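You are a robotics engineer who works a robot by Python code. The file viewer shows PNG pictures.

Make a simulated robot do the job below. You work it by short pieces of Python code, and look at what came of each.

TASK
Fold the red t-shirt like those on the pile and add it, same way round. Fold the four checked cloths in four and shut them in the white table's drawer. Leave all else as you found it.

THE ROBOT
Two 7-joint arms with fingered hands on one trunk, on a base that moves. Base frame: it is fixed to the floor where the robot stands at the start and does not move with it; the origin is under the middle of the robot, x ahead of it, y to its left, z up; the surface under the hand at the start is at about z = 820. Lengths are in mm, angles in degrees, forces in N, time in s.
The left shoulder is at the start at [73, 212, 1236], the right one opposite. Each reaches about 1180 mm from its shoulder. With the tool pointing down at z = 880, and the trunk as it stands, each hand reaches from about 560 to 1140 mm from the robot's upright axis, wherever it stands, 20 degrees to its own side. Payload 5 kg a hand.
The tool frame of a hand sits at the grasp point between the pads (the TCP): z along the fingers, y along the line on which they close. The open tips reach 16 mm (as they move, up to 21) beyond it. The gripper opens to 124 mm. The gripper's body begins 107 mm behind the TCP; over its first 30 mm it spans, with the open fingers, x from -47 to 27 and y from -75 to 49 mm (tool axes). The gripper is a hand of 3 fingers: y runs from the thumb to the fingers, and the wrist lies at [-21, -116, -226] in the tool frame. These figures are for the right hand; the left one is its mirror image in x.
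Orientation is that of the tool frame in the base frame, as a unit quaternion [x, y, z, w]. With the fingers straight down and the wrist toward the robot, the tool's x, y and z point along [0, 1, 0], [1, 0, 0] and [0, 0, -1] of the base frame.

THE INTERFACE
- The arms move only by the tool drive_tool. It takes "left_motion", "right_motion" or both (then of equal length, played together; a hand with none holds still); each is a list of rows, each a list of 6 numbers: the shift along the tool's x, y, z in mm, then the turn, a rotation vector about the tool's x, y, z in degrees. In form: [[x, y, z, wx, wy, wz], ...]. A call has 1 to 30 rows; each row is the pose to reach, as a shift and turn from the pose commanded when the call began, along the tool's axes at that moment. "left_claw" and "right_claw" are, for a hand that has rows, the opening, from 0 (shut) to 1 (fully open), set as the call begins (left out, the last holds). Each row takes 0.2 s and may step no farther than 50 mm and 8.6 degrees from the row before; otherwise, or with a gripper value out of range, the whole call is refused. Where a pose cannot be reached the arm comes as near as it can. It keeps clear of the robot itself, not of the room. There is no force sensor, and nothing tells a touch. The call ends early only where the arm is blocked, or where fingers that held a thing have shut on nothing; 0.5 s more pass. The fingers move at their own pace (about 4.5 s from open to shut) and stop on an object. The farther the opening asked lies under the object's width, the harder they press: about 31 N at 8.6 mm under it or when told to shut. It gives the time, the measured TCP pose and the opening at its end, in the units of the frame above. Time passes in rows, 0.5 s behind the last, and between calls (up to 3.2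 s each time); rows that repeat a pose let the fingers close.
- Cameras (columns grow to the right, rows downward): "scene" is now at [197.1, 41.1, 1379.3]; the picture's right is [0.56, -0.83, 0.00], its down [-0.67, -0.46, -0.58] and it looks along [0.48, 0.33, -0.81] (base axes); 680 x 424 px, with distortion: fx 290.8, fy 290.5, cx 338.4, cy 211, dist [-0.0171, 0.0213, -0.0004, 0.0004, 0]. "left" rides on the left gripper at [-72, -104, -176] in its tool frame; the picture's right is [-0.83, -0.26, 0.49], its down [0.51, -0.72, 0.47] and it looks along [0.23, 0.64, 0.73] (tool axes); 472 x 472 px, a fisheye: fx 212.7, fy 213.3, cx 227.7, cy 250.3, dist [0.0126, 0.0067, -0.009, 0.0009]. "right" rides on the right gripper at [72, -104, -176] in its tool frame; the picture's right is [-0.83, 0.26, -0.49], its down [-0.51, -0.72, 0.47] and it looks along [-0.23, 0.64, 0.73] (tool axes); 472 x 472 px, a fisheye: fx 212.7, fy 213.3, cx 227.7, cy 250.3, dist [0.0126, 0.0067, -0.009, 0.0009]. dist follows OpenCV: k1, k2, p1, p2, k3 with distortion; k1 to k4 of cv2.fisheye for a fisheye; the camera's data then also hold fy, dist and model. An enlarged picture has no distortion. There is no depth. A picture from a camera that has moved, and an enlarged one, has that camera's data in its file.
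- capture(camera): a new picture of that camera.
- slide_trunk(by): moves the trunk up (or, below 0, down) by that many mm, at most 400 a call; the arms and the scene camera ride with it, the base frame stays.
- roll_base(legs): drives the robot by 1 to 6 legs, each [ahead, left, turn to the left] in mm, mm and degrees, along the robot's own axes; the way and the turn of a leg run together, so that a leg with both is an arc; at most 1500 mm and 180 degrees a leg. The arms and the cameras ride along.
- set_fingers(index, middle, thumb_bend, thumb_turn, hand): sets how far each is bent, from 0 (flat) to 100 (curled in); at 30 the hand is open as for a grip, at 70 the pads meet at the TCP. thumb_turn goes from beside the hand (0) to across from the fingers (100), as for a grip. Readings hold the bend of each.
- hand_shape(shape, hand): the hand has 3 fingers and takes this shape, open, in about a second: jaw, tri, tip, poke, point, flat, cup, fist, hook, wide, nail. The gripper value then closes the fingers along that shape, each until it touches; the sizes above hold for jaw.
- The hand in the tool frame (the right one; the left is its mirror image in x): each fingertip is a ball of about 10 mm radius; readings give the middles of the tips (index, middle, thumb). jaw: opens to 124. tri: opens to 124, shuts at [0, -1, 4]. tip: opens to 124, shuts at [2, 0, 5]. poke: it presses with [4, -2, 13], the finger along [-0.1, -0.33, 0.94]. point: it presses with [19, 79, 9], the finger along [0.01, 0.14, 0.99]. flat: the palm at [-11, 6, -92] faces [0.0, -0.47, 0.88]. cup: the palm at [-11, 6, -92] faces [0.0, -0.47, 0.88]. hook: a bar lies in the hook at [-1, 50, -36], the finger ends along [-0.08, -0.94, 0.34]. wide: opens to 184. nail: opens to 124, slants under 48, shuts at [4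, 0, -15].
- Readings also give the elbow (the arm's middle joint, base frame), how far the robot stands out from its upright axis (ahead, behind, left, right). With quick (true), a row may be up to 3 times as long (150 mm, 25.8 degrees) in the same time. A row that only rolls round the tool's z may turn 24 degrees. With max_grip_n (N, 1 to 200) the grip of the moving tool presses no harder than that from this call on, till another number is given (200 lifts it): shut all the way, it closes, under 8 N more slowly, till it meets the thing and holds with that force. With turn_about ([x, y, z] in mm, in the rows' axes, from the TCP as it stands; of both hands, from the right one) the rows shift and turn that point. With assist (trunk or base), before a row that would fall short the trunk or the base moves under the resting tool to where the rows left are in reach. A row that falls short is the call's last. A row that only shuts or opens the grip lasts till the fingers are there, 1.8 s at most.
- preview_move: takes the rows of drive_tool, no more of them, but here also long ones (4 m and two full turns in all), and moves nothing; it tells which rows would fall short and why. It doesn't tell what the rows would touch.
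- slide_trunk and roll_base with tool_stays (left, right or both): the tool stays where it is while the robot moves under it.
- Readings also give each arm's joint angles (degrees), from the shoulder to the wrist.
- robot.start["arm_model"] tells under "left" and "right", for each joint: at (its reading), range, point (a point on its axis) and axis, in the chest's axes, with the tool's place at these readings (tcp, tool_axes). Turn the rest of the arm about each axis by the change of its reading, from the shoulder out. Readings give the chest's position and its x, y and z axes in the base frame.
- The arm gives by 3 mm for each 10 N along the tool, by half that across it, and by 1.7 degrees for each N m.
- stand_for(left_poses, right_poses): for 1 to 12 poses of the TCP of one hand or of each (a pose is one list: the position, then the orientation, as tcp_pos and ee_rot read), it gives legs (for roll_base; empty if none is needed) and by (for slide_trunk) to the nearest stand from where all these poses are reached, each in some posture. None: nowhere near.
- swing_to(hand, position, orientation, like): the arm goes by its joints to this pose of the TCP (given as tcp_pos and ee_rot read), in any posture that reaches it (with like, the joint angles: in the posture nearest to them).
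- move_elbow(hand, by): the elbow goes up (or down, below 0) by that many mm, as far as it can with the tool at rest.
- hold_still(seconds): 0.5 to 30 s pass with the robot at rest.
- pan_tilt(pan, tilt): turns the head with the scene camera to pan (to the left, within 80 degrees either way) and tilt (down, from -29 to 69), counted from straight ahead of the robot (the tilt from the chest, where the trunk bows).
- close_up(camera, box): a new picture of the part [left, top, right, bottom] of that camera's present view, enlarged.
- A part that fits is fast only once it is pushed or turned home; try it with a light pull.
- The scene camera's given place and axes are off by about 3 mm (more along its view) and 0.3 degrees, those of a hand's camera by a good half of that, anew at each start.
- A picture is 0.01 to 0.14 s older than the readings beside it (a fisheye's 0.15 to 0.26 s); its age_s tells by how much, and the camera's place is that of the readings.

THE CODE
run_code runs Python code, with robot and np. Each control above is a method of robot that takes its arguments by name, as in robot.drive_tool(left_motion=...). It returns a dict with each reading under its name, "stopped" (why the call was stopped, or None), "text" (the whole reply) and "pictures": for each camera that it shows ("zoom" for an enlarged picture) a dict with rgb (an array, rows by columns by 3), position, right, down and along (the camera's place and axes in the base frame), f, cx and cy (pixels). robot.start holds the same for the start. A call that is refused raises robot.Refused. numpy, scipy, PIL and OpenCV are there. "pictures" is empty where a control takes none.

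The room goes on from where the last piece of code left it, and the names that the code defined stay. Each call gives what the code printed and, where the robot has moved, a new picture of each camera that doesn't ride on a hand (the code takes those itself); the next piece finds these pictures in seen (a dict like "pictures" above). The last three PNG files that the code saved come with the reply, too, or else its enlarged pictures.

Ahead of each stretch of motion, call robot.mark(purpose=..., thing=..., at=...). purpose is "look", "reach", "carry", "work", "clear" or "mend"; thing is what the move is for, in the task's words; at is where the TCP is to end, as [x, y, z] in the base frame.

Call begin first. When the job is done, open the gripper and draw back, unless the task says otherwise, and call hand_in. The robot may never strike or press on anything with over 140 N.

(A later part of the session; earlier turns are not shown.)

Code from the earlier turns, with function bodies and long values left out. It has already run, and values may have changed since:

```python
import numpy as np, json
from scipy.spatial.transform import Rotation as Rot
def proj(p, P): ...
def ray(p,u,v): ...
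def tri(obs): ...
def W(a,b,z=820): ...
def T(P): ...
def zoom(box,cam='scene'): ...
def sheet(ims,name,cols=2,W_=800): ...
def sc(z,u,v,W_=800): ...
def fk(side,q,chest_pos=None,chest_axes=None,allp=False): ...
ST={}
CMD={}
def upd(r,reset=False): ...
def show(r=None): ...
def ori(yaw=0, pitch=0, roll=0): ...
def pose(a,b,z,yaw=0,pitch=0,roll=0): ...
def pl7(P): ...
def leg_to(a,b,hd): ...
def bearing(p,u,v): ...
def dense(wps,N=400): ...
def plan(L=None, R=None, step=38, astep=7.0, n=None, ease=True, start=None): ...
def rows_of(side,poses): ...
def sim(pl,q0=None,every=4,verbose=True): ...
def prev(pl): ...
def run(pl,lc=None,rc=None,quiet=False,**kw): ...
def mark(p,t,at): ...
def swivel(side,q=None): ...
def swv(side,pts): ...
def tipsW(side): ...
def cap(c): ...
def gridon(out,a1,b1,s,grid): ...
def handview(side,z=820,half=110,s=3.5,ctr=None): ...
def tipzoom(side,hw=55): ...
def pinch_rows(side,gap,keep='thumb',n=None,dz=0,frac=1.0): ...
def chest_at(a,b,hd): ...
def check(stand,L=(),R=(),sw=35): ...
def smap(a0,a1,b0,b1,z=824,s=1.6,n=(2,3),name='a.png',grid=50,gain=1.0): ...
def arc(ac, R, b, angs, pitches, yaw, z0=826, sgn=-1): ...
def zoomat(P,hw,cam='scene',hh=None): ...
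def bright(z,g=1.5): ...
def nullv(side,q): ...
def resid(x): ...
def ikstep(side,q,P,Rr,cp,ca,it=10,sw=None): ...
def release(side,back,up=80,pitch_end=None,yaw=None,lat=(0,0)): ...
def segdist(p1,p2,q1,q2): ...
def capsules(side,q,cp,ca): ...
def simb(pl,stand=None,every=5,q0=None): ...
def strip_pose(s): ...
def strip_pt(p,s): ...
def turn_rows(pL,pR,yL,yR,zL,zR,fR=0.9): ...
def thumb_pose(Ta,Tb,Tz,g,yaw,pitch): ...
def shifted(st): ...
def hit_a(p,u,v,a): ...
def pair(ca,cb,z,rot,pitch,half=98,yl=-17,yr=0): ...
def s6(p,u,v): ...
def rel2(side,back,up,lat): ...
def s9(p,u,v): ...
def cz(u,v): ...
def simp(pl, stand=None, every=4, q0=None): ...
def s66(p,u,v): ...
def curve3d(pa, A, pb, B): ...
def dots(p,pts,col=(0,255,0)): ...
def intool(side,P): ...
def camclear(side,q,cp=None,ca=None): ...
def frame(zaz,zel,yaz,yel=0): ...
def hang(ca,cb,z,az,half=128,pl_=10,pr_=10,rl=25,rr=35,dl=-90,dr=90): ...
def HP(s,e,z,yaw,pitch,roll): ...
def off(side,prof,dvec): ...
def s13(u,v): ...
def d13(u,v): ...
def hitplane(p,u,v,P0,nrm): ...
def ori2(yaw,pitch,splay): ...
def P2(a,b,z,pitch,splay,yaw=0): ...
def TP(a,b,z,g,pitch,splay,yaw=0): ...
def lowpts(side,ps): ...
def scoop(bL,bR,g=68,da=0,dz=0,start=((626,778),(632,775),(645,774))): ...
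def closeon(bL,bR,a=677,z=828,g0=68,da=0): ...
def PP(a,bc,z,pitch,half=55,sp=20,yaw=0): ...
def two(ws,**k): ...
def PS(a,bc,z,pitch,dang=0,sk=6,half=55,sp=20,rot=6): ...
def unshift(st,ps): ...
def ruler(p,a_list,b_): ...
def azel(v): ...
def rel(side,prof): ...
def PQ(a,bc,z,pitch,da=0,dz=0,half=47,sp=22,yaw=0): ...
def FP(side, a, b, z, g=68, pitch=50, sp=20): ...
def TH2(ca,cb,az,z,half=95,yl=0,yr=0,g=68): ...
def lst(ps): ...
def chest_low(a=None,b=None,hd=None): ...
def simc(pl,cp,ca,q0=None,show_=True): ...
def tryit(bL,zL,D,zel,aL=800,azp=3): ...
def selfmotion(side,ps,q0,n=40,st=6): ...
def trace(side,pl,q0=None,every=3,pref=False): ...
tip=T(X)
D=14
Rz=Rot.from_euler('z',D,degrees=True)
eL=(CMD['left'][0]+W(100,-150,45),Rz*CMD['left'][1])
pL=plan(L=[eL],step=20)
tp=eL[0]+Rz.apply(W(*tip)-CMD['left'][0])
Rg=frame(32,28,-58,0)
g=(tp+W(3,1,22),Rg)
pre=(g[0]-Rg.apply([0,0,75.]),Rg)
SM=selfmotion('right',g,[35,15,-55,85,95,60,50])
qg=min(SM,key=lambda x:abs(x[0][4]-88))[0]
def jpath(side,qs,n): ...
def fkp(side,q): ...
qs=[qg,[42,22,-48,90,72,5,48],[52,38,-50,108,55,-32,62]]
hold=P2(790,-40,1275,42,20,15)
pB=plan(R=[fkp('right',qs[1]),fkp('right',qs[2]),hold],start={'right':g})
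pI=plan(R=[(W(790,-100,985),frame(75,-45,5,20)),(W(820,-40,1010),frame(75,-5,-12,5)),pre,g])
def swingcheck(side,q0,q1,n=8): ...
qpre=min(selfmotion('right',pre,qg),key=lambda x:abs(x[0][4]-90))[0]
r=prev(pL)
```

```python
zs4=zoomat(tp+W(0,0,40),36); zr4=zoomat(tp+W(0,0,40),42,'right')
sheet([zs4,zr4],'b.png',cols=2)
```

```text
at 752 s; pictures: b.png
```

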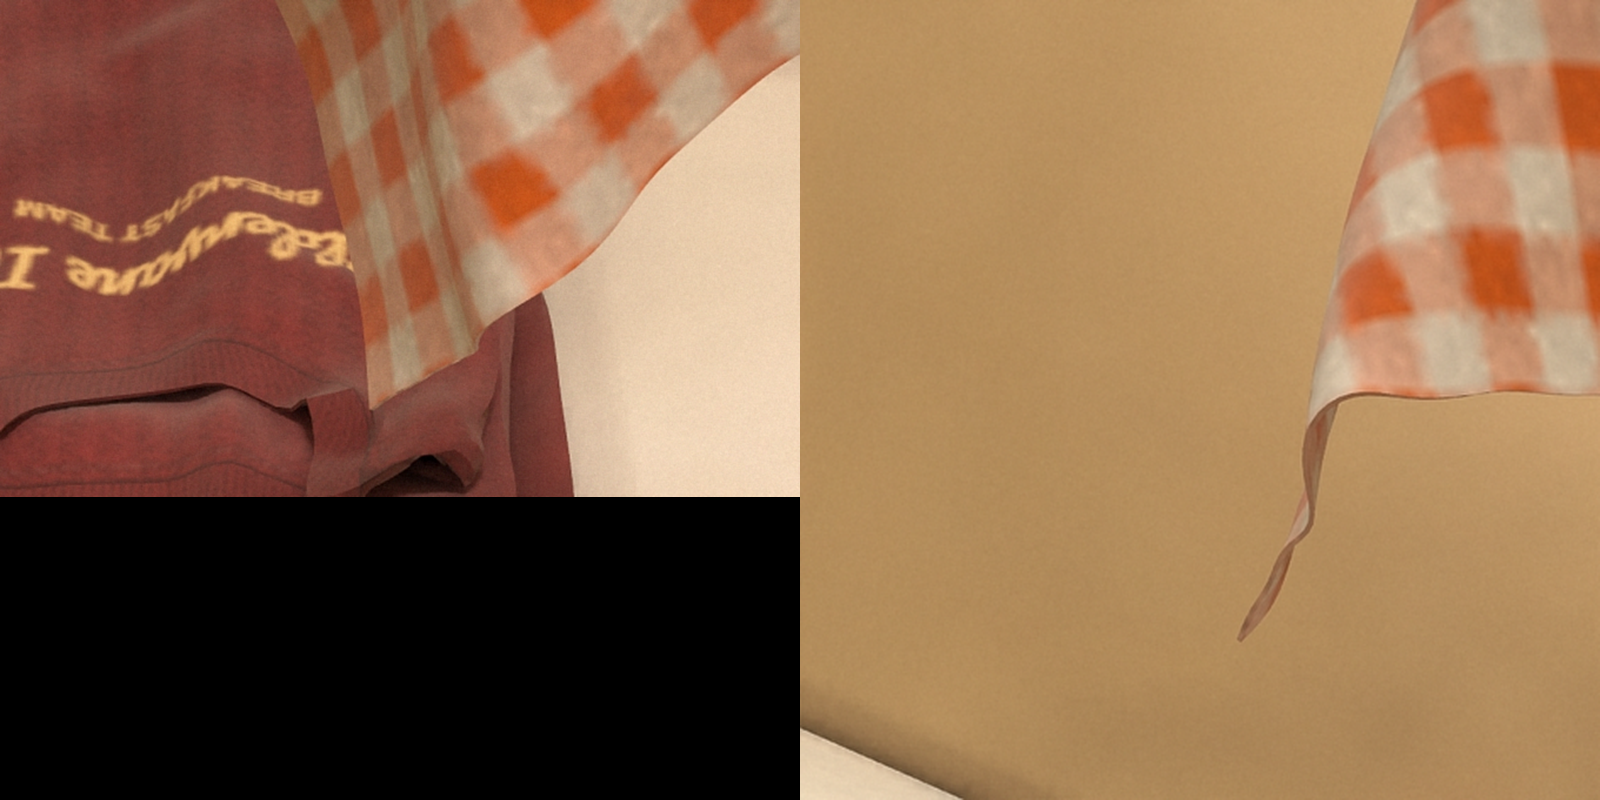

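```python
X,e=tri([sc(zs4,372,408),sc(zr4,440,641)]); print('tip',T(X).round(),np.round(e,1))
c=curve3d(zs4,[(372,408),(420,380),(475,348),(490,320),(545,290),(610,235)],zr4,[(440,641),(470,590),(495,540),(512,522),(512,470),(525,415),(545,398),(620,396),(720,391),(800,394)])
Rg=frame(29,28,-61,0); g=(X+W(4,0,21),Rg); pre=(g[0]-Rg.apply([0,0,95.])+W(0,0,5),Rg); print(T(pre[0]).round(),lowpts('right',pre))
qpre=min(selfmotion('right',pre,qg),key=lambda x:abs(x[0][4]-92))[0]; print(qpre.round())
swingcheck('right',ST['right_joint angles'],qpre)
trace('right',plan(R=[g],start={'right':pre},step=15),q0=qpre)
```

```text
tip [ 904.   53. 1046.] [2.7 2.7]
(372, 408) [ 904.   53. 1046.] 2.7
(420, 380) [ 897.   44. 1057.] 0.0
(475, 348) [ 882.   32. 1076.] 0.0
(490, 320) [ 878.   29. 1086.] 0.0
(545, 290) [ 862.   18. 1105.] 0.0
(610, 235) [ 870.    5. 1114.] 0.1
[ 835.   13. 1027.] {'wrist': array([612.,  22., 902.]), 'cam': array([ 619.,   12., 1008.]), 'body': array([723.,  29., 968.])}
[ 30.  18. -52.  88.  91.  62.  32.]
    [ 766. -159.  955.] wrist [ 553. -226. 1077.] elb [ 271. -562. 1139.] z [ 21. -56.] y [ 0. 32.]
    [747. -72. 926.] wrist [ 569. -202. 1053.] elb [ 283. -536. 1108.] z [ 51. -55.] y [ 6. 26.]
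    [727.   8. 930.] wrist [ 583. -176. 1029.] elb [ 292. -507. 1078.] z [ 72. -45.] y [10. 25.]
    [718.  70. 961.] wrist [ 594. -148. 1005.] elb [ 299. -476. 1050.] z [ 81. -30.] y [ 8. 27.]
    [ 723.  105. 1006.] wrist [ 603. -118.  982.] elb [ 304. -442. 1024.] z [ 82. -13.] y [ 0. 30.]
    [ 744.  112. 1048.] wrist [610. -86. 960.] elb [ 307. -407. 1001.] z [78.  3.] y [-14.  29.]
    [ 776.   92. 1072.] wrist [613. -52. 939.] elb [ 308. -370.  980.] z [68. 18.] y [-30.  23.]
    [ 810.   56. 1066.] wrist [615. -16. 920.] elb [ 306. -331.  963.] z [51. 27.] y [-46.  13.]
    [ 835.   13. 1027.] wrist [613.  22. 902.] elb [ 303. -291.  948.] z [29. 28.] y [-61.   0.]
   0 [ 838.   15. 1029.] elb [ 306. -288.  949.] [ 30.  17. -51.  87.  91.  62.  32.] e 0.0 cam (105, 14)
   3 [ 860.   27. 1041.] elb [ 324. -273.  954.] [ 32.  15. -51.  85.  92.  61.  32.] e 0.0 cam (106, 12)
   6 [ 892.   45. 1058.] elb [ 350. -250.  963.] [ 36.  13. -51.  81.  93.  60.  31.] e 0.0 cam (106, 10)
   9 [ 908.   53. 1067.] elb [ 363. -239.  969.] [ 37.  11. -51.  79.  93.  59.  31.] e 0.0 cam (106, 9)
at 752 s; pictures: none, as the robot has not moved
```

```python
n=np.cross(ray(*sc(zr4,440,641)),ray(*sc(zr4,512,500))); n/=np.linalg.norm(n); n*=np.sign(n@W(1,-1,0)); print('normal',azel(n))
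ya,ye=azel(n)
Rg=frame(31,28,ya,np.clip(ye,-12,12)); g=(X+W(4,0,21),Rg); pre=(g[0]-Rg.apply([0,0,95.])+W(0,0,5),Rg)
qpre=min(selfmotion('right',pre,qg),key=lambda x:abs(x[0][4]-92))[0]; print(qpre.round(),lowpts('right',pre))
mark('reach','orange checked cloth',g)
r=upd(robot.swing_to(hand='right',position=[float(x) for x in pre[0]],orientation=[float(x) for x in pre[1].as_quat()],like=[float(x) for x in qpre]))
CMD['right']=pre
show(r)
```

```text
normal [-62. -12.]
[ 25.  16. -44.  91.  93.  51.  35.] {'wrist': array([605.,   9., 919.]), 'cam': array([ 621.,  -13., 1022.]), 'body': array([719.,  20., 978.])}
Traceback (most recent call last):
  File "code306", line 6, in <module>
    r=upd(robot.swing_to(hand='right',position=[float(x) for x in pre[0]],orientation=[float(x) for x in pre[1].as_quat()],like=[float(x) for x in qpre]))
          ~~~~~~~~~~~~~~^^^^^^^^^^^^^^^^^^^^^^^^^^^^^^^^^^^^^^^^^^^^^^^^^^^^^^^^^^^^^^^^^^^^^^^^^^^^^^^^^^^^^^^^^^^^^^^^^^^^^^^^^^^^^^^^^^^^^^^^^^^^^^^^^
Refused: it found no way there; nothing moved
at 752 s; pictures: scene
```

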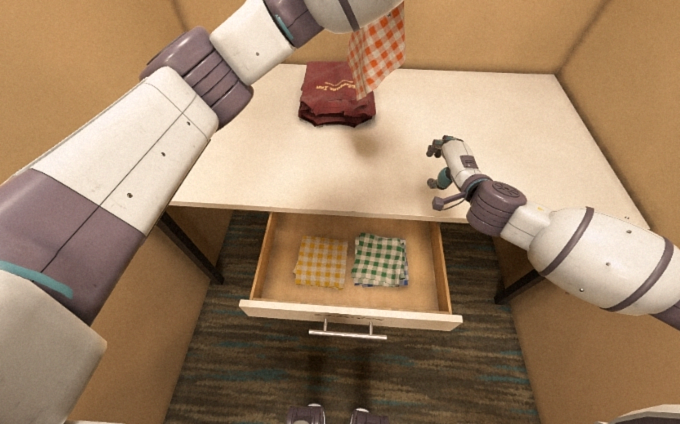

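```python
zs4=zoomat(X+W(-20,-10,10),44); zr4=zoomat(X+W(0,0,20),60,'right')
sheet([zs4,zr4],'b.png',cols=2)
```

```text
at 753 s; pictures: b.png
```

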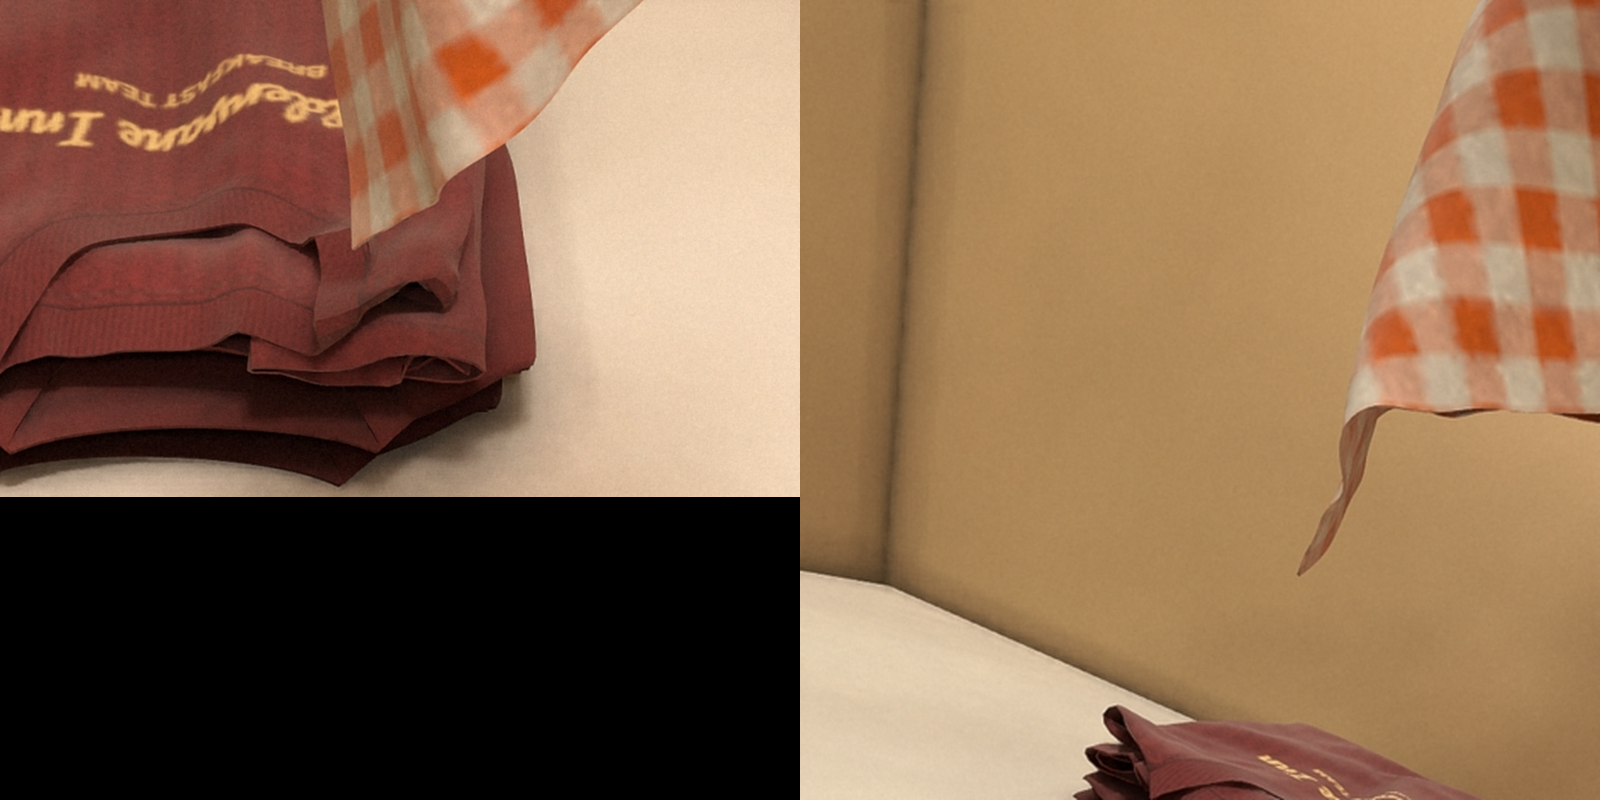

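```python
print(T(pre[0]).round()); swingcheck('right',ST['right_joint angles'],qpre)
r=robot.preview_move(right_motion=rows_of('right',[pre])); print(r['text'][:900])
print(robot.stand_for(right_poses=[lst(pre),lst(g)]))
```

```text
[ 836.   10. 1027.]
    [ 766. -159.  955.] wrist [ 553. -226. 1077.] elb [ 271. -562. 1139.] z [ 21. -56.] y [ 0. 32.]
    [747. -73. 929.] wrist [ 567. -201. 1056.] elb [ 281. -535. 1106.] z [ 51. -55.] y [ 5. 26.]
    [729.   6. 934.] wrist [ 580. -174. 1035.] elb [ 287. -505. 1073.] z [ 71. -45.] y [ 7. 23.]
    [719.  67. 965.] wrist [ 590. -147. 1015.] elb [ 291. -473. 1043.] z [ 80. -30.] y [ 6. 24.]
    [ 724.  103. 1009.] wrist [ 598. -118.  994.] elb [ 292. -438. 1015.] z [ 82. -14.] y [-1. 25.]
    [ 744.  110. 1051.] wrist [604. -88. 974.] elb [ 290. -401.  989.] z [78.  3.] y [-13.  24.]
    [ 776.   90. 1075.] wrist [607. -57. 955.] elb [ 286. -362.  967.] z [69. 17.] y [-27.  17.]
    [ 810.   53. 1069.] wrist [608. -24. 937.] elb [ 279. -322.  948.] z [52. 27.] y [-41.   6.]
    [ 836.   10. 1027.] wrist [606.   9. 919.] elb [ 271. -280.  932.] z [31. 28.] y [-55.  -8.]
every row is in reach
right fingertips at the last pose, as now bent (base frame): [[809.0, 288.0, 1031.0], [813.0, 298.0, 1011.0], [747.0, 333.0, 1035.0]]
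{'stopped': None, 'text': 'legs: []\nby: 0.0', 'legs': [], 'by': 0.0, 'pictures': {}}
at 753 s; pictures: scene
```

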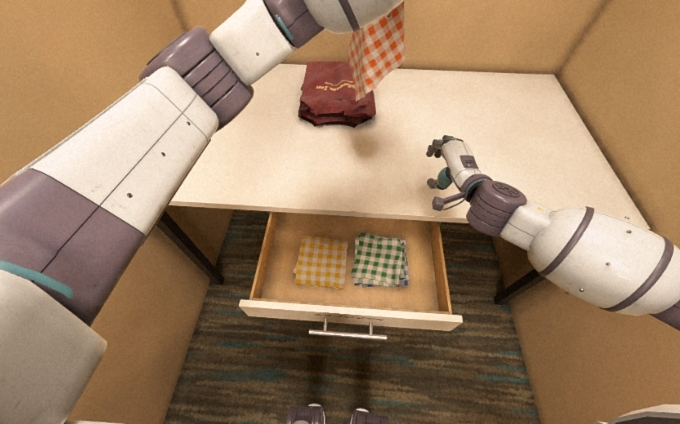

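```python
pI=plan(R=[pre,g]); q=trace('right',pI,every=3)
print('back'); pB=plan(R=[(W(850,-20,1120),frame(28,-10,-30,20)),hold],start={'right':g}); trace('right',pB,q0=q,every=3)
r=prev(pI)
```

```text
0 [ 766. -156.  954.] elb [ 268. -560. 1135.] [ 37.  58. -57. 118. -14. -44.  90.] e 0.0 cam (106, 0)
   3 [ 767. -146.  955.] elb [ 256. -554. 1118.] [ 33.  56. -54. 117. -18. -41.  98.] e 0.0 cam (106, 0)
   6 [ 769. -132.  957.] elb [ 238. -538. 1088.] [ 27.  53. -48. 116. -26. -37. 109.] e 0.0 cam (106, 0)
   9 [ 773. -111.  963.] elb [ 209. -499. 1034.] [ 20.  46. -39. 113. -37. -32. 123.] e 0.0 cam (106, 0)
   12 [783. -83. 975.] elb [ 170. -410.  959.] [ 12.  32. -28. 109. -52. -23. 139.] e 0.0 cam (106, 0)
   15 [798. -51. 991.] elb [ 131. -226.  896.] [  6.   7. -12. 104. -75.  -8. 159.] e 0.0 cam (106, 0)
   18 [ 817.  -19. 1010.] elb [145.   8. 930.] [  8. -23.  10.  98. -67.  16. 142.] e 10.9 cam (106, 0)
   21 [ 835.    9. 1026.] elb [166.   9. 932.] [ 11. -23.   9.  92. -34.  17. 119.] e 53.1 cam (106, 0)
   24 [ 864.   30. 1044.] elb [192.  11. 937.] [ 14. -23.   6.  89. -16.  15. 102.] e 41.1 cam (106, 0)
   27 [ 893.   45. 1059.] elb [222.  12. 944.] [ 18. -23.   4.  85.  -4.  14.  90.] e 36.0 cam (106, 0)
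   29 [ 908.   53. 1067.] elb [237.  12. 948.] [ 20. -23.   4.  83.   3.  14.  84.] e 32.6 cam (106, 0)
back
   0 [ 906.   50. 1067.] elb [233.  12. 947.] [ 20. -23.   3.  85.   5.  13.  81.] e 25.3 cam (106, 0)
   3 [ 897.   36. 1071.] elb [221.  13. 944.] [ 18. -23.   2.  89.   6.   9.  74.] e 11.6 cam (106, 0)
   6 [ 885.   17. 1080.] elb [206.  13. 940.] [ 16. -23.   2.  95.   1.   2.  68.] e 1.6 cam (106, 0)
   9 [ 867.   -6. 1098.] elb [192.   2. 933.] [ 14. -22.   2. 104.  -6.  -8.  61.] e 0.0 cam (106, 0)
   12 [ 846.  -22. 1125.] elb [191. -43. 918.] [ 14. -16.  -2. 113. -11. -20.  53.] e 0.0 cam (106, 0)
   15 [ 826.  -31. 1165.] elb [ 235. -218.  911.] [ 19.   6. -11. 120.   1. -34.  49.] e 0.0 cam (106, 0)
   18 [ 810.  -37. 1209.] elb [ 293. -343.  962.] [ 28.  22. -16. 124.  15. -44.  45.] e 0.0 cam (106, 0)
   21 [ 799.  -39. 1244.] elb [ 335. -409. 1019.] [ 36.  31. -20. 125.  26. -50.  40.] e 0.0 cam (106, 0)
   24 [ 792.  -40. 1268.] elb [ 361. -439. 1060.] [ 42.  36. -22. 125.  34. -53.  36.] e 0.0 cam (106, 0)
   25 [ 790.  -40. 1275.] elb [ 368. -446. 1071.] [ 44.  37. -23. 125.  36. -54.  35.] e 0.0 cam (106, 0)
preview: every row is in reach
at 753 s; pictures: scene
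```

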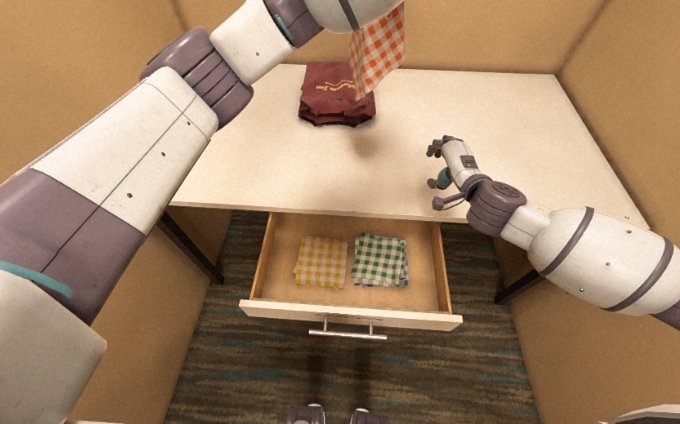

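```python
Rg=frame(33,27,-57,-4); g=(X+W(4,0,21),Rg); pre=(g[0]-Rg.apply([0,0,85.])+W(0,0,5),Rg)
SM=selfmotion('right',pre,qg)
done=False
for t5 in (103,112):
    qpre,E=min(SM,key=lambda x:abs(x[0][4]-t5)); print(qpre.round(),E.round(),camclear('right',qpre))
    try:
        r=upd(robot.swing_to(hand='right',position=[float(x) for x in pre[0]],orientation=[float(x) for x in pre[1].as_quat()],like=[float(x) for x in qpre]))
        CMD['right']=pre; show(r); done=True; break
    except robot.Refused as ex: print('refused',ex)
```

```text
[ 37.  24. -62.  90. 102.  64.  35.] [ 344. -338.  986.] (105, 20)
refused it found no way there; nothing moved
[ 48.  28. -77.  90. 111.  75.  39.] [ 399. -362. 1037.] (101, 34)
refused it found no way there; nothing moved
at 753 s; pictures: scene
```

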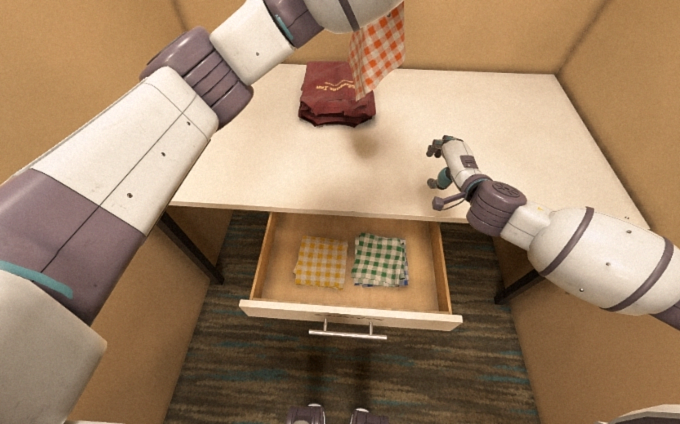

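```python
for qm in ([30,32,-52,101,76,30,40],[30,30,-52,100,80,36,36]):
    pm=fkp('right',qm); print(T(pm[0]).round(),[azel(pm[1].apply(v)) for v in np.eye(3)])
    swingcheck('right',ST['right_joint angles'],qm,4)
    trace('right',plan(R=[pre,g],start={'right':pm}),q0=qm,every=3)
```

```text
[ 766.   69. 1065.] [array([-167.,   67.]), array([-27.,  18.]), array([67., 14.])]
    [ 766. -159.  955.] wrist [ 553. -226. 1077.] elb [ 271. -562. 1139.] z [ 21. -56.] y [ 0. 32.]
    [726. -36. 923.] wrist [ 568. -194. 1046.] elb [ 282. -528. 1097.] z [ 65. -52.] y [ 8. 23.]
    [701.  59. 961.] wrist [ 580. -159. 1015.] elb [ 289. -490. 1058.] z [ 82. -31.] y [ 8. 24.]
    [ 716.   95. 1028.] wrist [ 588. -121.  985.] elb [ 291. -448. 1022.] z [82. -7.] y [-5. 26.]
    [ 766.   69. 1065.] wrist [592. -81. 956.] elb [ 289. -402.  989.] z [67. 14.] y [-27.  18.]
   0 [ 769.   62. 1060.] elb [ 284. -399.  986.] [ 29.  32. -51. 100.  76.  31.  40.] e 0.0 cam (106, 0)
   3 [ 790.   32. 1043.] elb [ 268. -372.  964.] [ 26.  28. -48.  97.  79.  37.  39.] e 0.0 cam (106, 0)
   6 [ 834.   13. 1033.] elb [ 264. -289.  932.] [ 24.  17. -42.  92.  86.  46.  35.] e 0.0 cam (106, 1)
   9 [ 881.   29. 1048.] elb [ 299. -244.  936.] [ 28.  11. -40.  86.  88.  46.  33.] e 0.0 cam (106, 0)
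   12 [ 908.   53. 1067.] elb [ 326. -219.  945.] [ 32.   8. -40.  82.  89.  46.  31.] e 0.0 cam (106, 0)
[ 779.   60. 1074.] [array([-165.,   65.]), array([-34.,  17.]), array([62., 18.])]
    [ 766. -159.  955.] wrist [ 553. -226. 1077.] elb [ 271. -562. 1139.] z [ 21. -56.] y [ 0. 32.]
    [724. -26. 926.] wrist [ 570. -190. 1044.] elb [ 284. -525. 1095.] z [ 66. -51.] y [ 9. 24.]
    [700.  70. 973.] wrist [ 582. -152. 1012.] elb [ 291. -483. 1053.] z [ 83. -28.] y [ 8. 26.]
    [ 722.   99. 1045.] wrist [ 590. -109.  982.] elb [ 294. -437. 1015.] z [80. -2.] y [-9. 28.]
    [ 779.   60. 1074.] wrist [593. -64. 953.] elb [ 292. -387.  982.] z [62. 18.] y [-34.  17.]
   0 [ 782.   53. 1068.] elb [ 288. -384.  979.] [ 29.  30. -52.  99.  80.  37.  36.] e 0.0 cam (106, 0)
   3 [ 804.   25. 1045.] elb [ 275. -354.  959.] [ 27.  25. -49.  95.  83.  43.  37.] e 0.0 cam (106, 1)
   6 [ 850.   13. 1033.] elb [ 281. -277.  935.] [ 26.  16. -43.  89.  90.  50.  34.] e 0.0 cam (106, 4)
   9 [ 893.   39. 1055.] elb [ 319. -245.  946.] [ 31.  12. -43.  84.  91.  48.  33.] e 0.0 cam (106, 1)
   11 [ 908.   53. 1067.] elb [ 334. -230.  951.] [ 33.  10. -43.  82.  91.  48.  32.] e 0.0 cam (106, 0)
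at 753 s; pictures: none, as the robot has not moved
```

```python
qg2=np.array([32,8,-40,82,89,46,31.])
print('out')
pB=plan(R=[(W(880,110,1090),frame(80,32,-10,0)),(W(830,100,1150),frame(92,5,0,10)),(W(800,50,1200),frame(82,-25,3,25)),hold],start={'right':g}); trace('right',pB,q0=qg2,every=3)
print('in')
pI=plan(R=[(W(750,-40,985),frame(78,-35,0,15)),(W(760,30,1030),frame(72,5,-18,8)),pre,g]); trace('right',pI,every=3); r=prev(pI)
```

```text
out
   0 [ 908.   58. 1067.] elb [ 328. -224.  947.] [ 32.   9. -41.  82.  89.  45.  33.] e 0.0 cam (106, 0)
   3 [ 906.   72. 1068.] elb [ 337. -243.  954.] [ 34.  11. -43.  82.  87.  41.  40.] e 0.0 cam (106, 0)
   6 [ 902.   88. 1071.] elb [ 354. -271.  970.] [ 36.  15. -48.  82.  84.  36.  51.] e 0.0 cam (106, 4)
   9 [ 892.  104. 1079.] elb [ 386. -313. 1004.] [ 42.  21. -56.  80.  75.  34.  71.] e 0.0 cam (106, 12)
   12 [ 876.  110. 1094.] elb [ 429. -360. 1063.] [ 52.  27. -69.  79.  63.  35.  94.] e 0.0 cam (104, 20)
   15 [ 840.  103. 1137.] elb [ 434. -434. 1129.] [ 60.  37. -73.  91.  59.  21.  91.] e 0.0 cam (106, 0)
   18 [ 815.   85. 1171.] elb [ 417. -478. 1161.] [ 61.  44. -68. 102.  56.   3.  80.] e 0.0 cam (106, 0)
   21 [ 801.   53. 1197.] elb [ 395. -505. 1170.] [ 60.  48. -59. 111.  48. -14.  74.] e 0.0 cam (106, 0)
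   24 [ 795.   23. 1224.] elb [ 384. -521. 1183.] [ 60.  50. -54. 117.  38. -25.  72.] e 0.0 cam (106, 0)
   27 [ 792.   -3. 1246.] elb [ 378. -535. 1202.] [ 62.  53. -53. 121.  32. -33.  70.] e 0.0 cam (106, 0)
   30 [ 790.  -24. 1262.] elb [ 374. -545. 1218.] [ 64.  54. -53. 124.  29. -37.  68.] e 0.0 cam (106, 0)
   33 [ 790.  -40. 1275.] elb [ 371. -552. 1230.] [ 65.  56. -54. 125.  27. -40.  65.] e 0.0 cam (106, 0)
in
   0 [ 765. -152.  955.] elb [ 272. -561. 1139.] [ 39.  58. -58. 118. -11. -44.  88.] e 0.0 cam (106, 0)
   3 [ 761. -131.  959.] elb [ 275. -560. 1140.] [ 39.  58. -58. 118.  -7. -39.  90.] e 0.0 cam (106, 0)
   6 [ 756. -103.  965.] elb [ 279. -559. 1140.] [ 40.  57. -58. 117.  -1. -33.  93.] e 0.0 cam (106, 0)
   9 [752. -68. 975.] elb [ 289. -554. 1140.] [ 42.  56. -59. 115.   7. -23.  95.] e 0.0 cam (106, 0)
   12 [750. -31. 989.] elb [ 295. -539. 1121.] [ 40.  53. -58. 111.  14. -12. 100.] e 0.0 cam (106, 0)
   15 [ 754.   11. 1015.] elb [ 250. -467. 1019.] [ 25.  41. -41. 109.   9.  -6. 105.] e 0.0 cam (106, 0)
   18 [ 761.   30. 1030.] elb [ 200. -362.  940.] [ 16.  25. -28. 105.   8.   2. 106.] e 0.0 cam (106, 0)
   21 [ 791.   21. 1031.] elb [ 150. -192.  895.] [  9.   3. -14. 101.   2.   6.  98.] e 0.0 cam (106, 0)
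   24 [ 829.   13. 1032.] elb [161. -52. 911.] [ 10. -14.  -4.  93.  -1.  13.  92.] e 0.0 cam (106, 0)
   27 [ 860.   17. 1038.] elb [191.  -1. 932.] [ 14. -21.   1.  88.  -1.  17.  88.] e 0.0 cam (106, 0)
   30 [ 887.   36. 1053.] elb [217.  13. 943.] [ 18. -23.   2.  85.  -2.  17.  87.] e 1.0 cam (106, 0)
   33 [ 908.   53. 1067.] elb [240.  13. 949.] [ 21. -23.   3.  82.   1.  17.  83.] e 12.9 cam (106, 0)
preview: every row is in reach
at 753 s; pictures: scene
```

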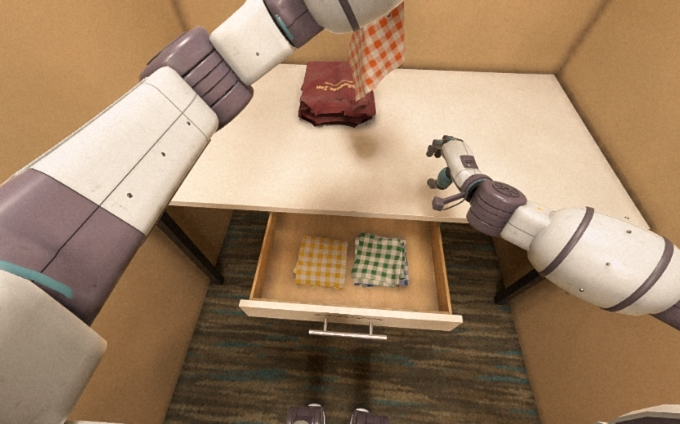

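```python
for ws in ([(W(745,-20,985),frame(92,-32,3,22)),(W(760,50,1030),frame(95,2,2,14)),(W(790,55,1035),frame(74,30,-18,3)),pre],
           [(W(745,-20,985),frame(88,-32,3,22)),(W(760,50,1030),frame(88,2,-3,14)),(W(790,50,1035),frame(68,28,-24,3)),pre]):
    pI=plan(R=ws,astep=7.5); q=trace('right',pI,every=3); r=prev(pI); trace('right',plan(R=[g],start={'right':pre}),q0=q,every=9)
```

```text
0 [ 765. -152.  954.] elb [ 272. -562. 1141.] [ 39.  58. -58. 118. -11. -43.  88.] e 0.0 cam (106, 0)
   3 [ 759. -131.  956.] elb [ 275. -564. 1146.] [ 40.  58. -59. 118.  -5. -37.  89.] e 0.0 cam (106, 0)
   6 [ 753. -103.  961.] elb [ 284. -565. 1155.] [ 43.  59. -61. 116.   3. -28.  89.] e 0.0 cam (106, 0)
   9 [747. -67. 970.] elb [ 308. -563. 1172.] [ 50.  59. -68. 112.  16. -15.  87.] e 0.0 cam (106, 0)
   12 [745. -23. 984.] elb [ 368. -550. 1218.] [ 67.  56. -89. 104.  31.   5.  89.] e 0.0 cam (106, 0)
   15 [ 751.   29. 1014.] elb [ 379. -513. 1163.] [ 59.  50. -82.  98.  37.  19.  93.] e 0.0 cam (106, 0)
   18 [ 765.   52. 1032.] elb [ 370. -469. 1097.] [ 50.  42. -74.  92.  46.  30.  92.] e 0.0 cam (105, 14)
   21 [ 782.   55. 1035.] elb [ 333. -414. 1021.] [ 38.  34. -62.  90.  58.  36.  84.] e 0.0 cam (104, 22)
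   24 [ 801.   51. 1035.] elb [ 291. -355.  966.] [ 29.  26. -50.  91.  68.  36.  67.] e 0.0 cam (105, 15)
   27 [ 819.   38. 1035.] elb [ 259. -301.  934.] [ 23.  18. -41.  92.  76.  36.  50.] e 0.0 cam (106, 5)
   30 [ 833.   24. 1034.] elb [ 247. -262.  921.] [ 21.  13. -37.  91.  80.  39.  40.] e 0.0 cam (106, 0)
   33 [ 844.   12. 1033.] elb [ 244. -233.  915.] [ 21.  10. -34.  90.  81.  42.  35.] e 0.0 cam (106, 0)
preview: every row is in reach
   0 [ 866.   26. 1044.] elb [ 264. -218.  919.] [ 23.   8. -34.  88.  82.  41.  33.] e 0.0 cam (106, 0)
   2 [ 908.   53. 1067.] elb [ 305. -187.  933.] [ 28.   4. -33.  82.  82.  40.  32.] e 0.0 cam (106, 0)
   0 [ 764. -152.  954.] elb [ 272. -562. 1140.] [ 39.  58. -58. 118. -11. -43.  88.] e 0.0 cam (106, 0)
   3 [ 759. -129.  957.] elb [ 274. -563. 1144.] [ 40.  58. -58. 118.  -6. -37.  89.] e 0.0 cam (106, 0)
   6 [752. -99. 962.] elb [ 282. -563. 1149.] [ 42.  58. -60. 116.   1. -28.  90.] e 0.0 cam (106, 0)
   9 [747. -59. 972.] elb [ 304. -559. 1161.] [ 47.  58. -66. 112.  13. -14.  90.] e 0.0 cam (106, 0)
   12 [745. -13. 988.] elb [ 345. -543. 1174.] [ 56.  55. -77. 104.  24.   4.  93.] e 0.0 cam (106, 0)
   15 [ 754.   40. 1021.] elb [ 333. -492. 1090.] [ 44.  46. -63. 100.  30.  13.  94.] e 0.0 cam (106, 0)
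   18 [ 768.   50. 1033.] elb [ 294. -427. 1008.] [ 31.  35. -50.  96.  37.  21.  91.] e 0.0 cam (106, 0)
   21 [ 787.   50. 1035.] elb [ 251. -337.  943.] [ 23.  23. -39.  92.  42.  25.  85.] e 0.0 cam (106, 4)
   24 [ 807.   43. 1035.] elb [ 204. -234.  906.] [ 16.   9. -26.  93.  45.  21.  71.] e 0.0 cam (106, 0)
   27 [ 826.   28. 1034.] elb [ 186. -155.  899.] [ 13.  -1. -18.  92.  44.  20.  61.] e 0.0 cam (106, 0)
   30 [ 840.   16. 1033.] elb [ 184. -103.  903.] [ 13.  -7. -13.  91.  44.  21.  56.] e 0.0 cam (106, 0)
   31 [ 844.   12. 1033.] elb [185. -89. 906.] [ 13.  -9. -11.  90.  43.  22.  54.] e 0.0 cam (106, 0)
preview: every row is in reach
   0 [ 866.   26. 1044.] elb [206. -75. 912.] [ 16. -11. -11.  88.  43.  21.  53.] e 0.0 cam (106, 0)
   2 [ 908.   53. 1067.] elb [249. -51. 929.] [ 21. -14. -10.  82.  43.  21.  51.] e 0.0 cam (106, 0)
at 753 s; pictures: scene
```

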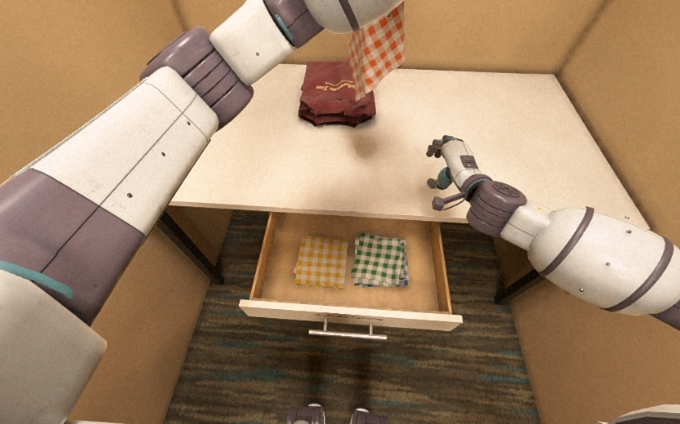

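```python
ws=[(W(745,-20,988),frame(93,-32,3,22)),(W(760,50,1032),frame(96,2,3,14)),(W(788,55,1037),frame(76,30,-16,3)),pre]
pI=plan(R=ws,astep=8.2); print(len(pI['right'])); r=prev(pI)
if 'every row' in r['text']:
    mark('reach','orange checked cloth',g); run(pI,rc=0.32)
```

```text
31
preview: every row is in reach
left tcp [9.5990e+02 2.0000e-01 1.4113e+03] err [-0.1  0.2  1.3] rot err [-0.1  0.1 -0.1] gap 0.0 elb [ 583.  276. 1283.] q [85.6, 6.6, -57.5, 87.4, -12.8, -101.5, 64.4]
    tips [[-9.0, 4.0, 4.6], [18.3, 1.4, 3.8], [1.8, -8.7, 3.3]] bend [70.0, 71.0, 70.0, 100.0]
right tcp [ 844.8   11.9 1032.4] err [ 0.3 -0.3 -0.7] rot err [-0.1 -0.   0. ] gap 40.3 elb [ 262. -259.  924.] q [23.5, 13.2, -39.0, 90.0, 86.1, 46.3, 33.6]
    tips [[8.4, 28.6, 4.3], [-15.6, 30.4, 4.2], [0.4, -31.1, 4.3]] bend [58.0, 57.0, 58.0, 100.0]
t 760.7 base [103.  37.] 0.3 out [880.0, 260.0, 320.0, 390.0] chest [  93.   38. 1375.] trunk [-556.0, 7.0] head [4.9, 55.9]
at 761 s; pictures: scene
```

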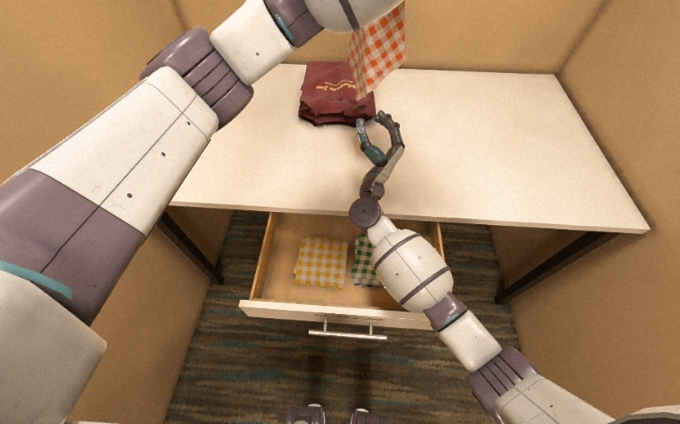

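```python
zs4=zoomat(X+W(-20,-10,10),44); zr4=zoomat(X+W(-10,-5,10),60,'right')
sheet([zs4,zr4],'b.png',cols=2)
```

```text
at 761 s; pictures: b.png
```

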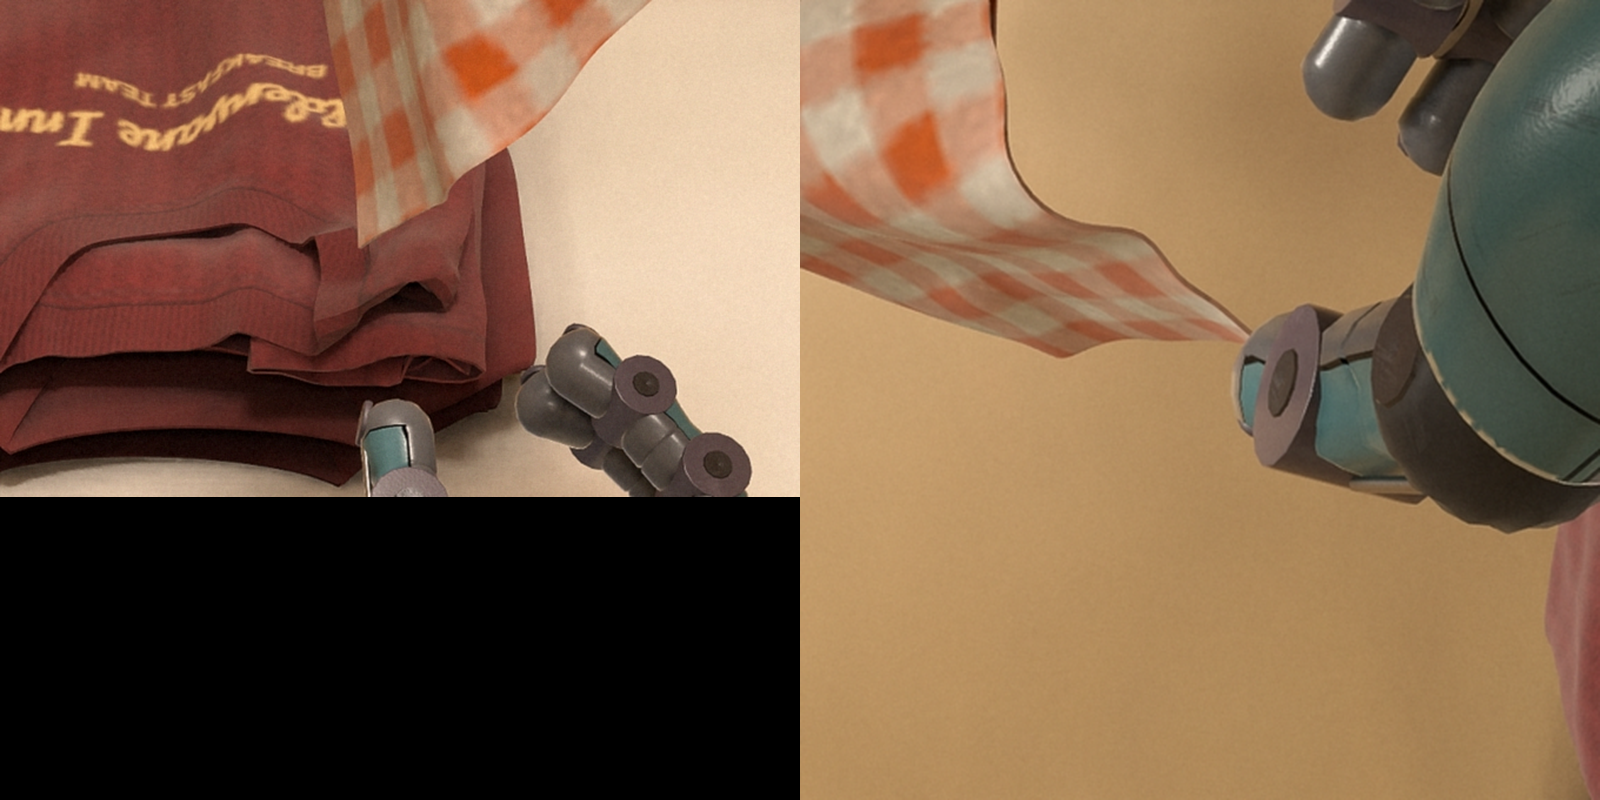

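```python
c=curve3d(zs4,[(360,247),(385,233),(410,220),(443,203),(455,183),(510,146)],zr4,[(470,352),(445,330),(400,297),(370,268),(345,235),(325,228),(280,222),(240,203),(210,160)])
for p in c: print(intool('right',W(*p)).round())
k=800/zs4['rgb'].shape[1]
print([ (proj(zs4,t)*k).round() for t in tipsW('right')])
print('g in tool',intool('right',g[0]).round())
```

```text
(360, 247) [ 901.   53. 1046.] 4.4
(385, 233) [ 905.   50. 1047.] 0.3
(410, 220) [ 898.   43. 1057.] 0.0
(443, 203) [ 888.   34. 1070.] 0.0
(455, 183) [ 890.   31. 1074.] 0.0
(510, 146) [ 867.   17. 1102.] 0.0
[-20.  -3.  68.]
[-19.   2.  70.]
[-6.  3. 66.]
[12.  4. 60.]
[16.  8. 62.]
[53.  4. 51.]
[array([590., 356.]), array([562., 395.]), array([408., 425.])]
g in tool [-4. -0. 83.]
at 761 s; pictures: none, as the robot has not moved
```

```python
P0=np.array(ST['right_tcp_pos']); R0=CMD['right'][1]
g=(P0+R0.apply([3,2,80.]),R0); mark('reach','orange checked cloth',g)
pl=plan(R=[g],step=18)
r=prev(pl)
if 'every row' in r['text']:
    run(pl,rc=0.24,quiet=True)
    run({'right':[g]*8},rc=0)
    t1=tipzoom('right',60); zs4=zoomat(g[0],30); sheet([t1,zs4],'b.png',cols=2)
```

```text
preview: every row is in reach
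left tcp [9.6000e+02 5.0000e-01 1.4111e+03] err [0.  0.5 1.1] rot err [-0.1  0.1 -0.1] gap 0.0 elb [ 583.  277. 1283.] q [85.6, 6.6, -57.5, 87.4, -12.8, -101.5, 64.4]
    tips [[-9.0, 4.0, 4.6], [18.3, 1.4, 3.8], [1.8, -8.7, 3.3]] bend [70.0, 71.0, 70.0, 100.0]
right tcp [ 904.3   47.4 1071.9] err [-0.3 -0.8  0.6] rot err [-0.  -0.2 -0. ] gap 0.0 elb [ 314. -214.  939.] q [30.1, 7.6, -37.5, 84.1, 88.1, 43.6, 30.1]
    tips [[7.9, 5.0, 6.1], [-17.9, 0.4, 3.0], [-0.3, -7.5, 4.5]] bend [69.0, 72.0, 70.0, 100.0]
t 766.4 base [103.  37.] 0.3 out [880.0, 260.0, 320.0, 340.0] chest [  93.   38. 1375.] trunk [-556.0, 7.0] head [4.9, 55.9]
at 766 s; pictures: scene, b.png
```

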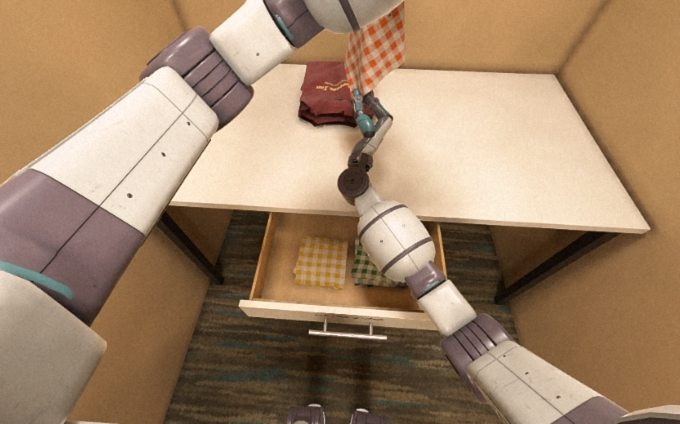

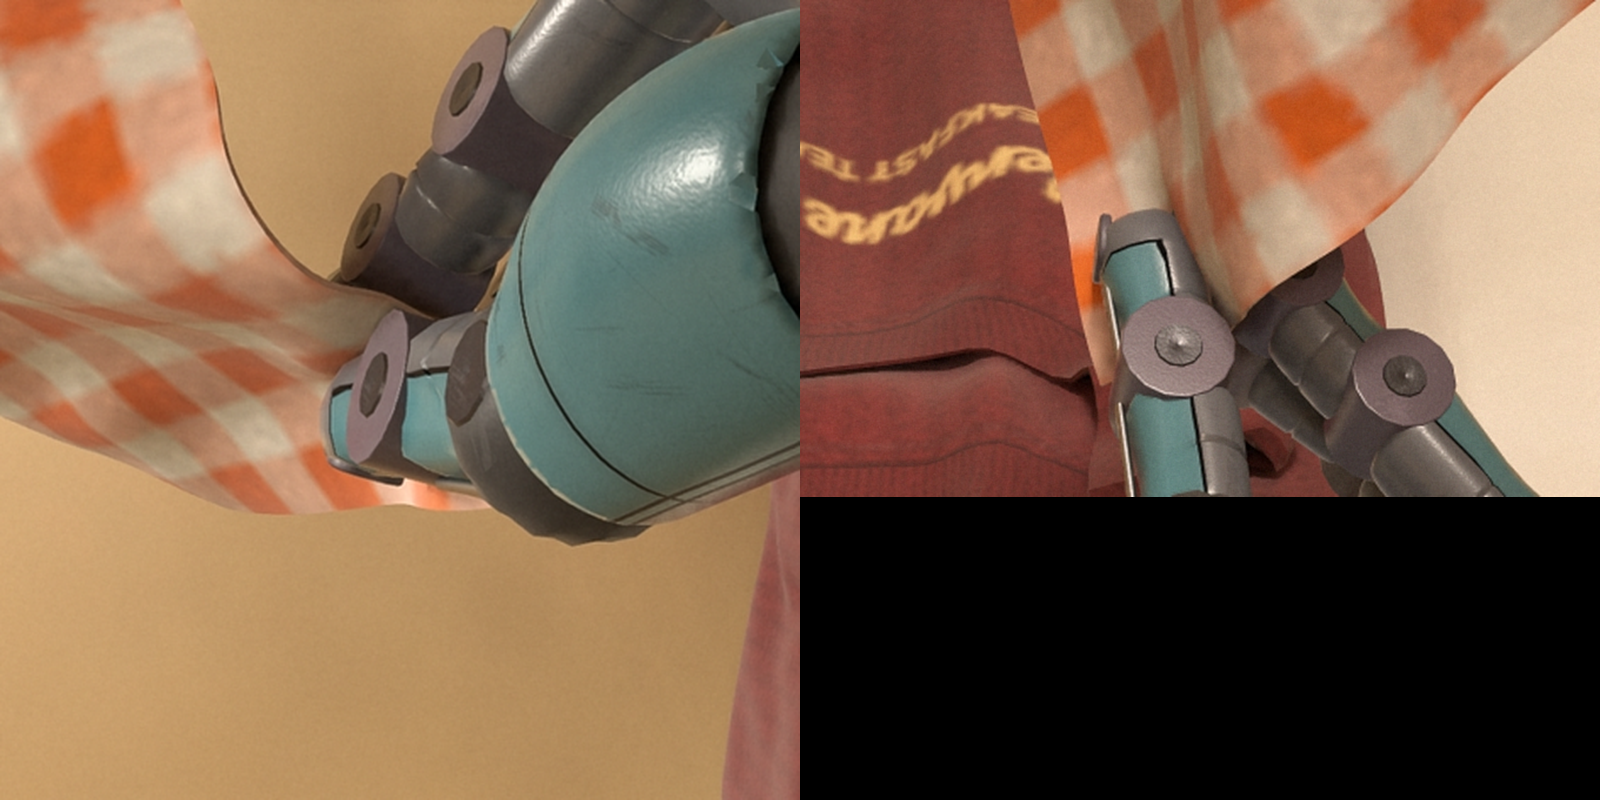

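```python
hold=P2(800,-50,1285,42,20,15)
Rw=[(W(880,100,1092),frame(80,32,-10,0)),(W(830,90,1150),frame(92,5,0,10)),(W(805,40,1205),frame(82,-25,3,25)),hold]
Lw=[P2(945,150,1385,44,-6,18),P2(905,280,1320,42,-12,5),P2(860,300,1250,38,-20,-6),P2(830,250,1200,35,-28,-12)]
pl=plan(L=Lw,R=Rw,astep=8.2); print(len(pl['left']),'dist',[round(np.linalg.norm(a[0]-b[0])) for a,b in zip(pl['left'],pl['right'])][::3])
trace('right',pl,every=3); trace('left',pl,every=6); simb(pl,every=0); r=prev(pl)
```

```text
30 dist [346, 342, 330, 309, 283, 261, 263, 282, 297, 308]
   0 [ 904.   53. 1071.] elb [ 318. -221.  941.] [ 31.   9. -38.  84.  88.  42.  32.] e 0.0 cam (106, 0)
   3 [ 902.   68. 1073.] elb [ 329. -248.  950.] [ 32.  12. -42.  84.  86.  37.  41.] e 0.0 cam (106, 0)
   6 [ 896.   86. 1078.] elb [ 355. -289.  974.] [ 37.  17. -48.  83.  80.  33.  57.] e 0.0 cam (106, 4)
   9 [ 884.   99. 1089.] elb [ 408. -345. 1034.] [ 47.  25. -62.  80.  66.  34.  88.] e 0.0 cam (105, 18)
   12 [ 857.   97. 1115.] elb [ 427. -407. 1093.] [ 55.  33. -70.  86.  59.  27.  93.] e 0.0 cam (106, 7)
   15 [ 826.   87. 1157.] elb [ 430. -468. 1164.] [ 64.  42. -74.  97.  54.  13.  90.] e 0.0 cam (106, 0)
   18 [ 807.   52. 1193.] elb [ 400. -508. 1182.] [ 62.  48. -64. 108.  49.  -8.  78.] e 0.0 cam (106, 0)
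   21 [ 803.   16. 1228.] elb [ 388. -530. 1205.] [ 64.  52. -59. 116.  39. -22.  75.] e 0.0 cam (106, 0)
   24 [ 801.  -14. 1255.] elb [ 380. -545. 1228.] [ 66.  55. -58. 120.  33. -31.  72.] e 0.0 cam (106, 0)
   27 [ 800.  -37. 1275.] elb [ 375. -556. 1246.] [ 69.  57. -58. 123.  29. -35.  69.] e 0.0 cam (106, 0)
   29 [ 800.  -50. 1285.] elb [ 372. -561. 1256.] [ 70.  58. -58. 124.  28. -38.  67.] e 0.0 cam (106, 0)
   0 [ 960.    8. 1410.] elb [ 582.  287. 1279.] [  85.    8.  -57.   89.  -12. -101.   64.] e 0.0 cam (106, 0)
   6 [ 955.   76. 1402.] elb [ 563.  365. 1255.] [ 81.  17. -54.  98.  -7. -95.  62.] e 0.0 cam (106, 0)
   12 [ 929.  222. 1359.] elb [ 464.  533. 1211.] [ 70.  39. -43. 111.  10. -74.  58.] e 0.0 cam (106, 0)
   18 [ 867.  299. 1262.] elb [ 315.  657. 1219.] [ 56.  61. -39. 114.  39. -38.  51.] e 0.0 cam (106, 0)
   24 [ 838.  277. 1214.] elb [ 291.  673. 1233.] [ 55.  65. -44. 112.  56. -25.  41.] e 0.0 cam (106, 0)
   29 [ 830.  250. 1200.] elb [ 299.  668. 1229.] [ 56.  64. -47. 112.  61. -23.  37.] e 0.0 cam (106, 0)
arms apart 143 max ik err 0.0 b range -562 674
preview: every row is in reach
at 766 s; pictures: scene
```

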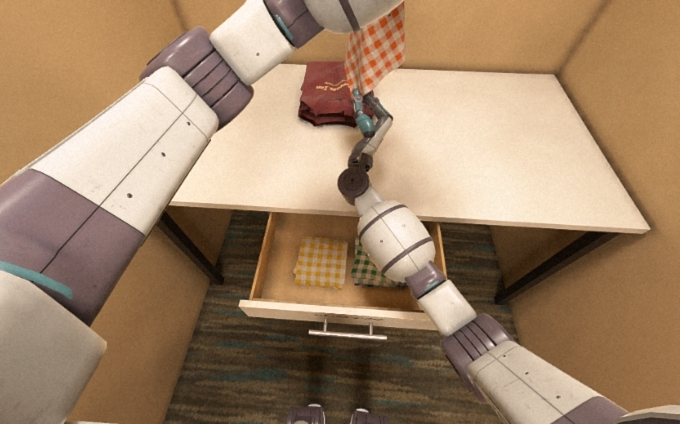

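```python
Lw=[P2(950,140,1385,44,-5,20),P2(925,255,1315,43,-8,12),P2(890,260,1230,42,-14,4),P2(865,185,1150,42,-22,-4)]
pl=plan(L=Lw,R=Rw,astep=8.2); print(len(pl['left']),'dist',[round(np.linalg.norm(a[0]-b[0])) for a,b in zip(pl['left'],pl['right'])][::3])
trace('left',pl,every=5); simb(pl,every=0); r=prev(pl)
```

```text
30 dist [346, 342, 331, 310, 278, 241, 232, 249, 261, 272]
   0 [ 960.    7. 1410.] elb [ 582.  285. 1280.] [  85.    8.  -57.   88.  -12. -101.   64.] e 0.0 cam (106, 0)
   5 [ 958.   54. 1405.] elb [ 571.  338. 1264.] [ 83.  14. -55.  95.  -9. -97.  63.] e 0.0 cam (106, 0)
   10 [ 949.  145. 1384.] elb [ 532.  437. 1233.] [ 77.  26. -50. 104.  -2. -89.  60.] e 0.0 cam (106, 0)
   15 [ 919.  257. 1301.] elb [ 418.  571. 1190.] [ 64.  45. -43. 113.   9. -67.  61.] e 0.0 cam (106, 0)
   20 [ 885.  257. 1214.] elb [ 344.  617. 1167.] [ 52.  53. -41. 116.  13. -47.  65.] e 0.0 cam (106, 0)
   25 [ 870.  214. 1169.] elb [ 332.  611. 1145.] [ 48.  52. -42. 115.  13. -37.  65.] e 0.0 cam (106, 0)
   29 [ 865.  185. 1150.] elb [ 335.  600. 1132.] [ 47.  50. -43. 114.  13. -34.  65.] e 0.0 cam (106, 0)
arms apart 143 max ik err 0.0 b range -559 591
preview: every row is in reach
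at 766 s; pictures: scene
```

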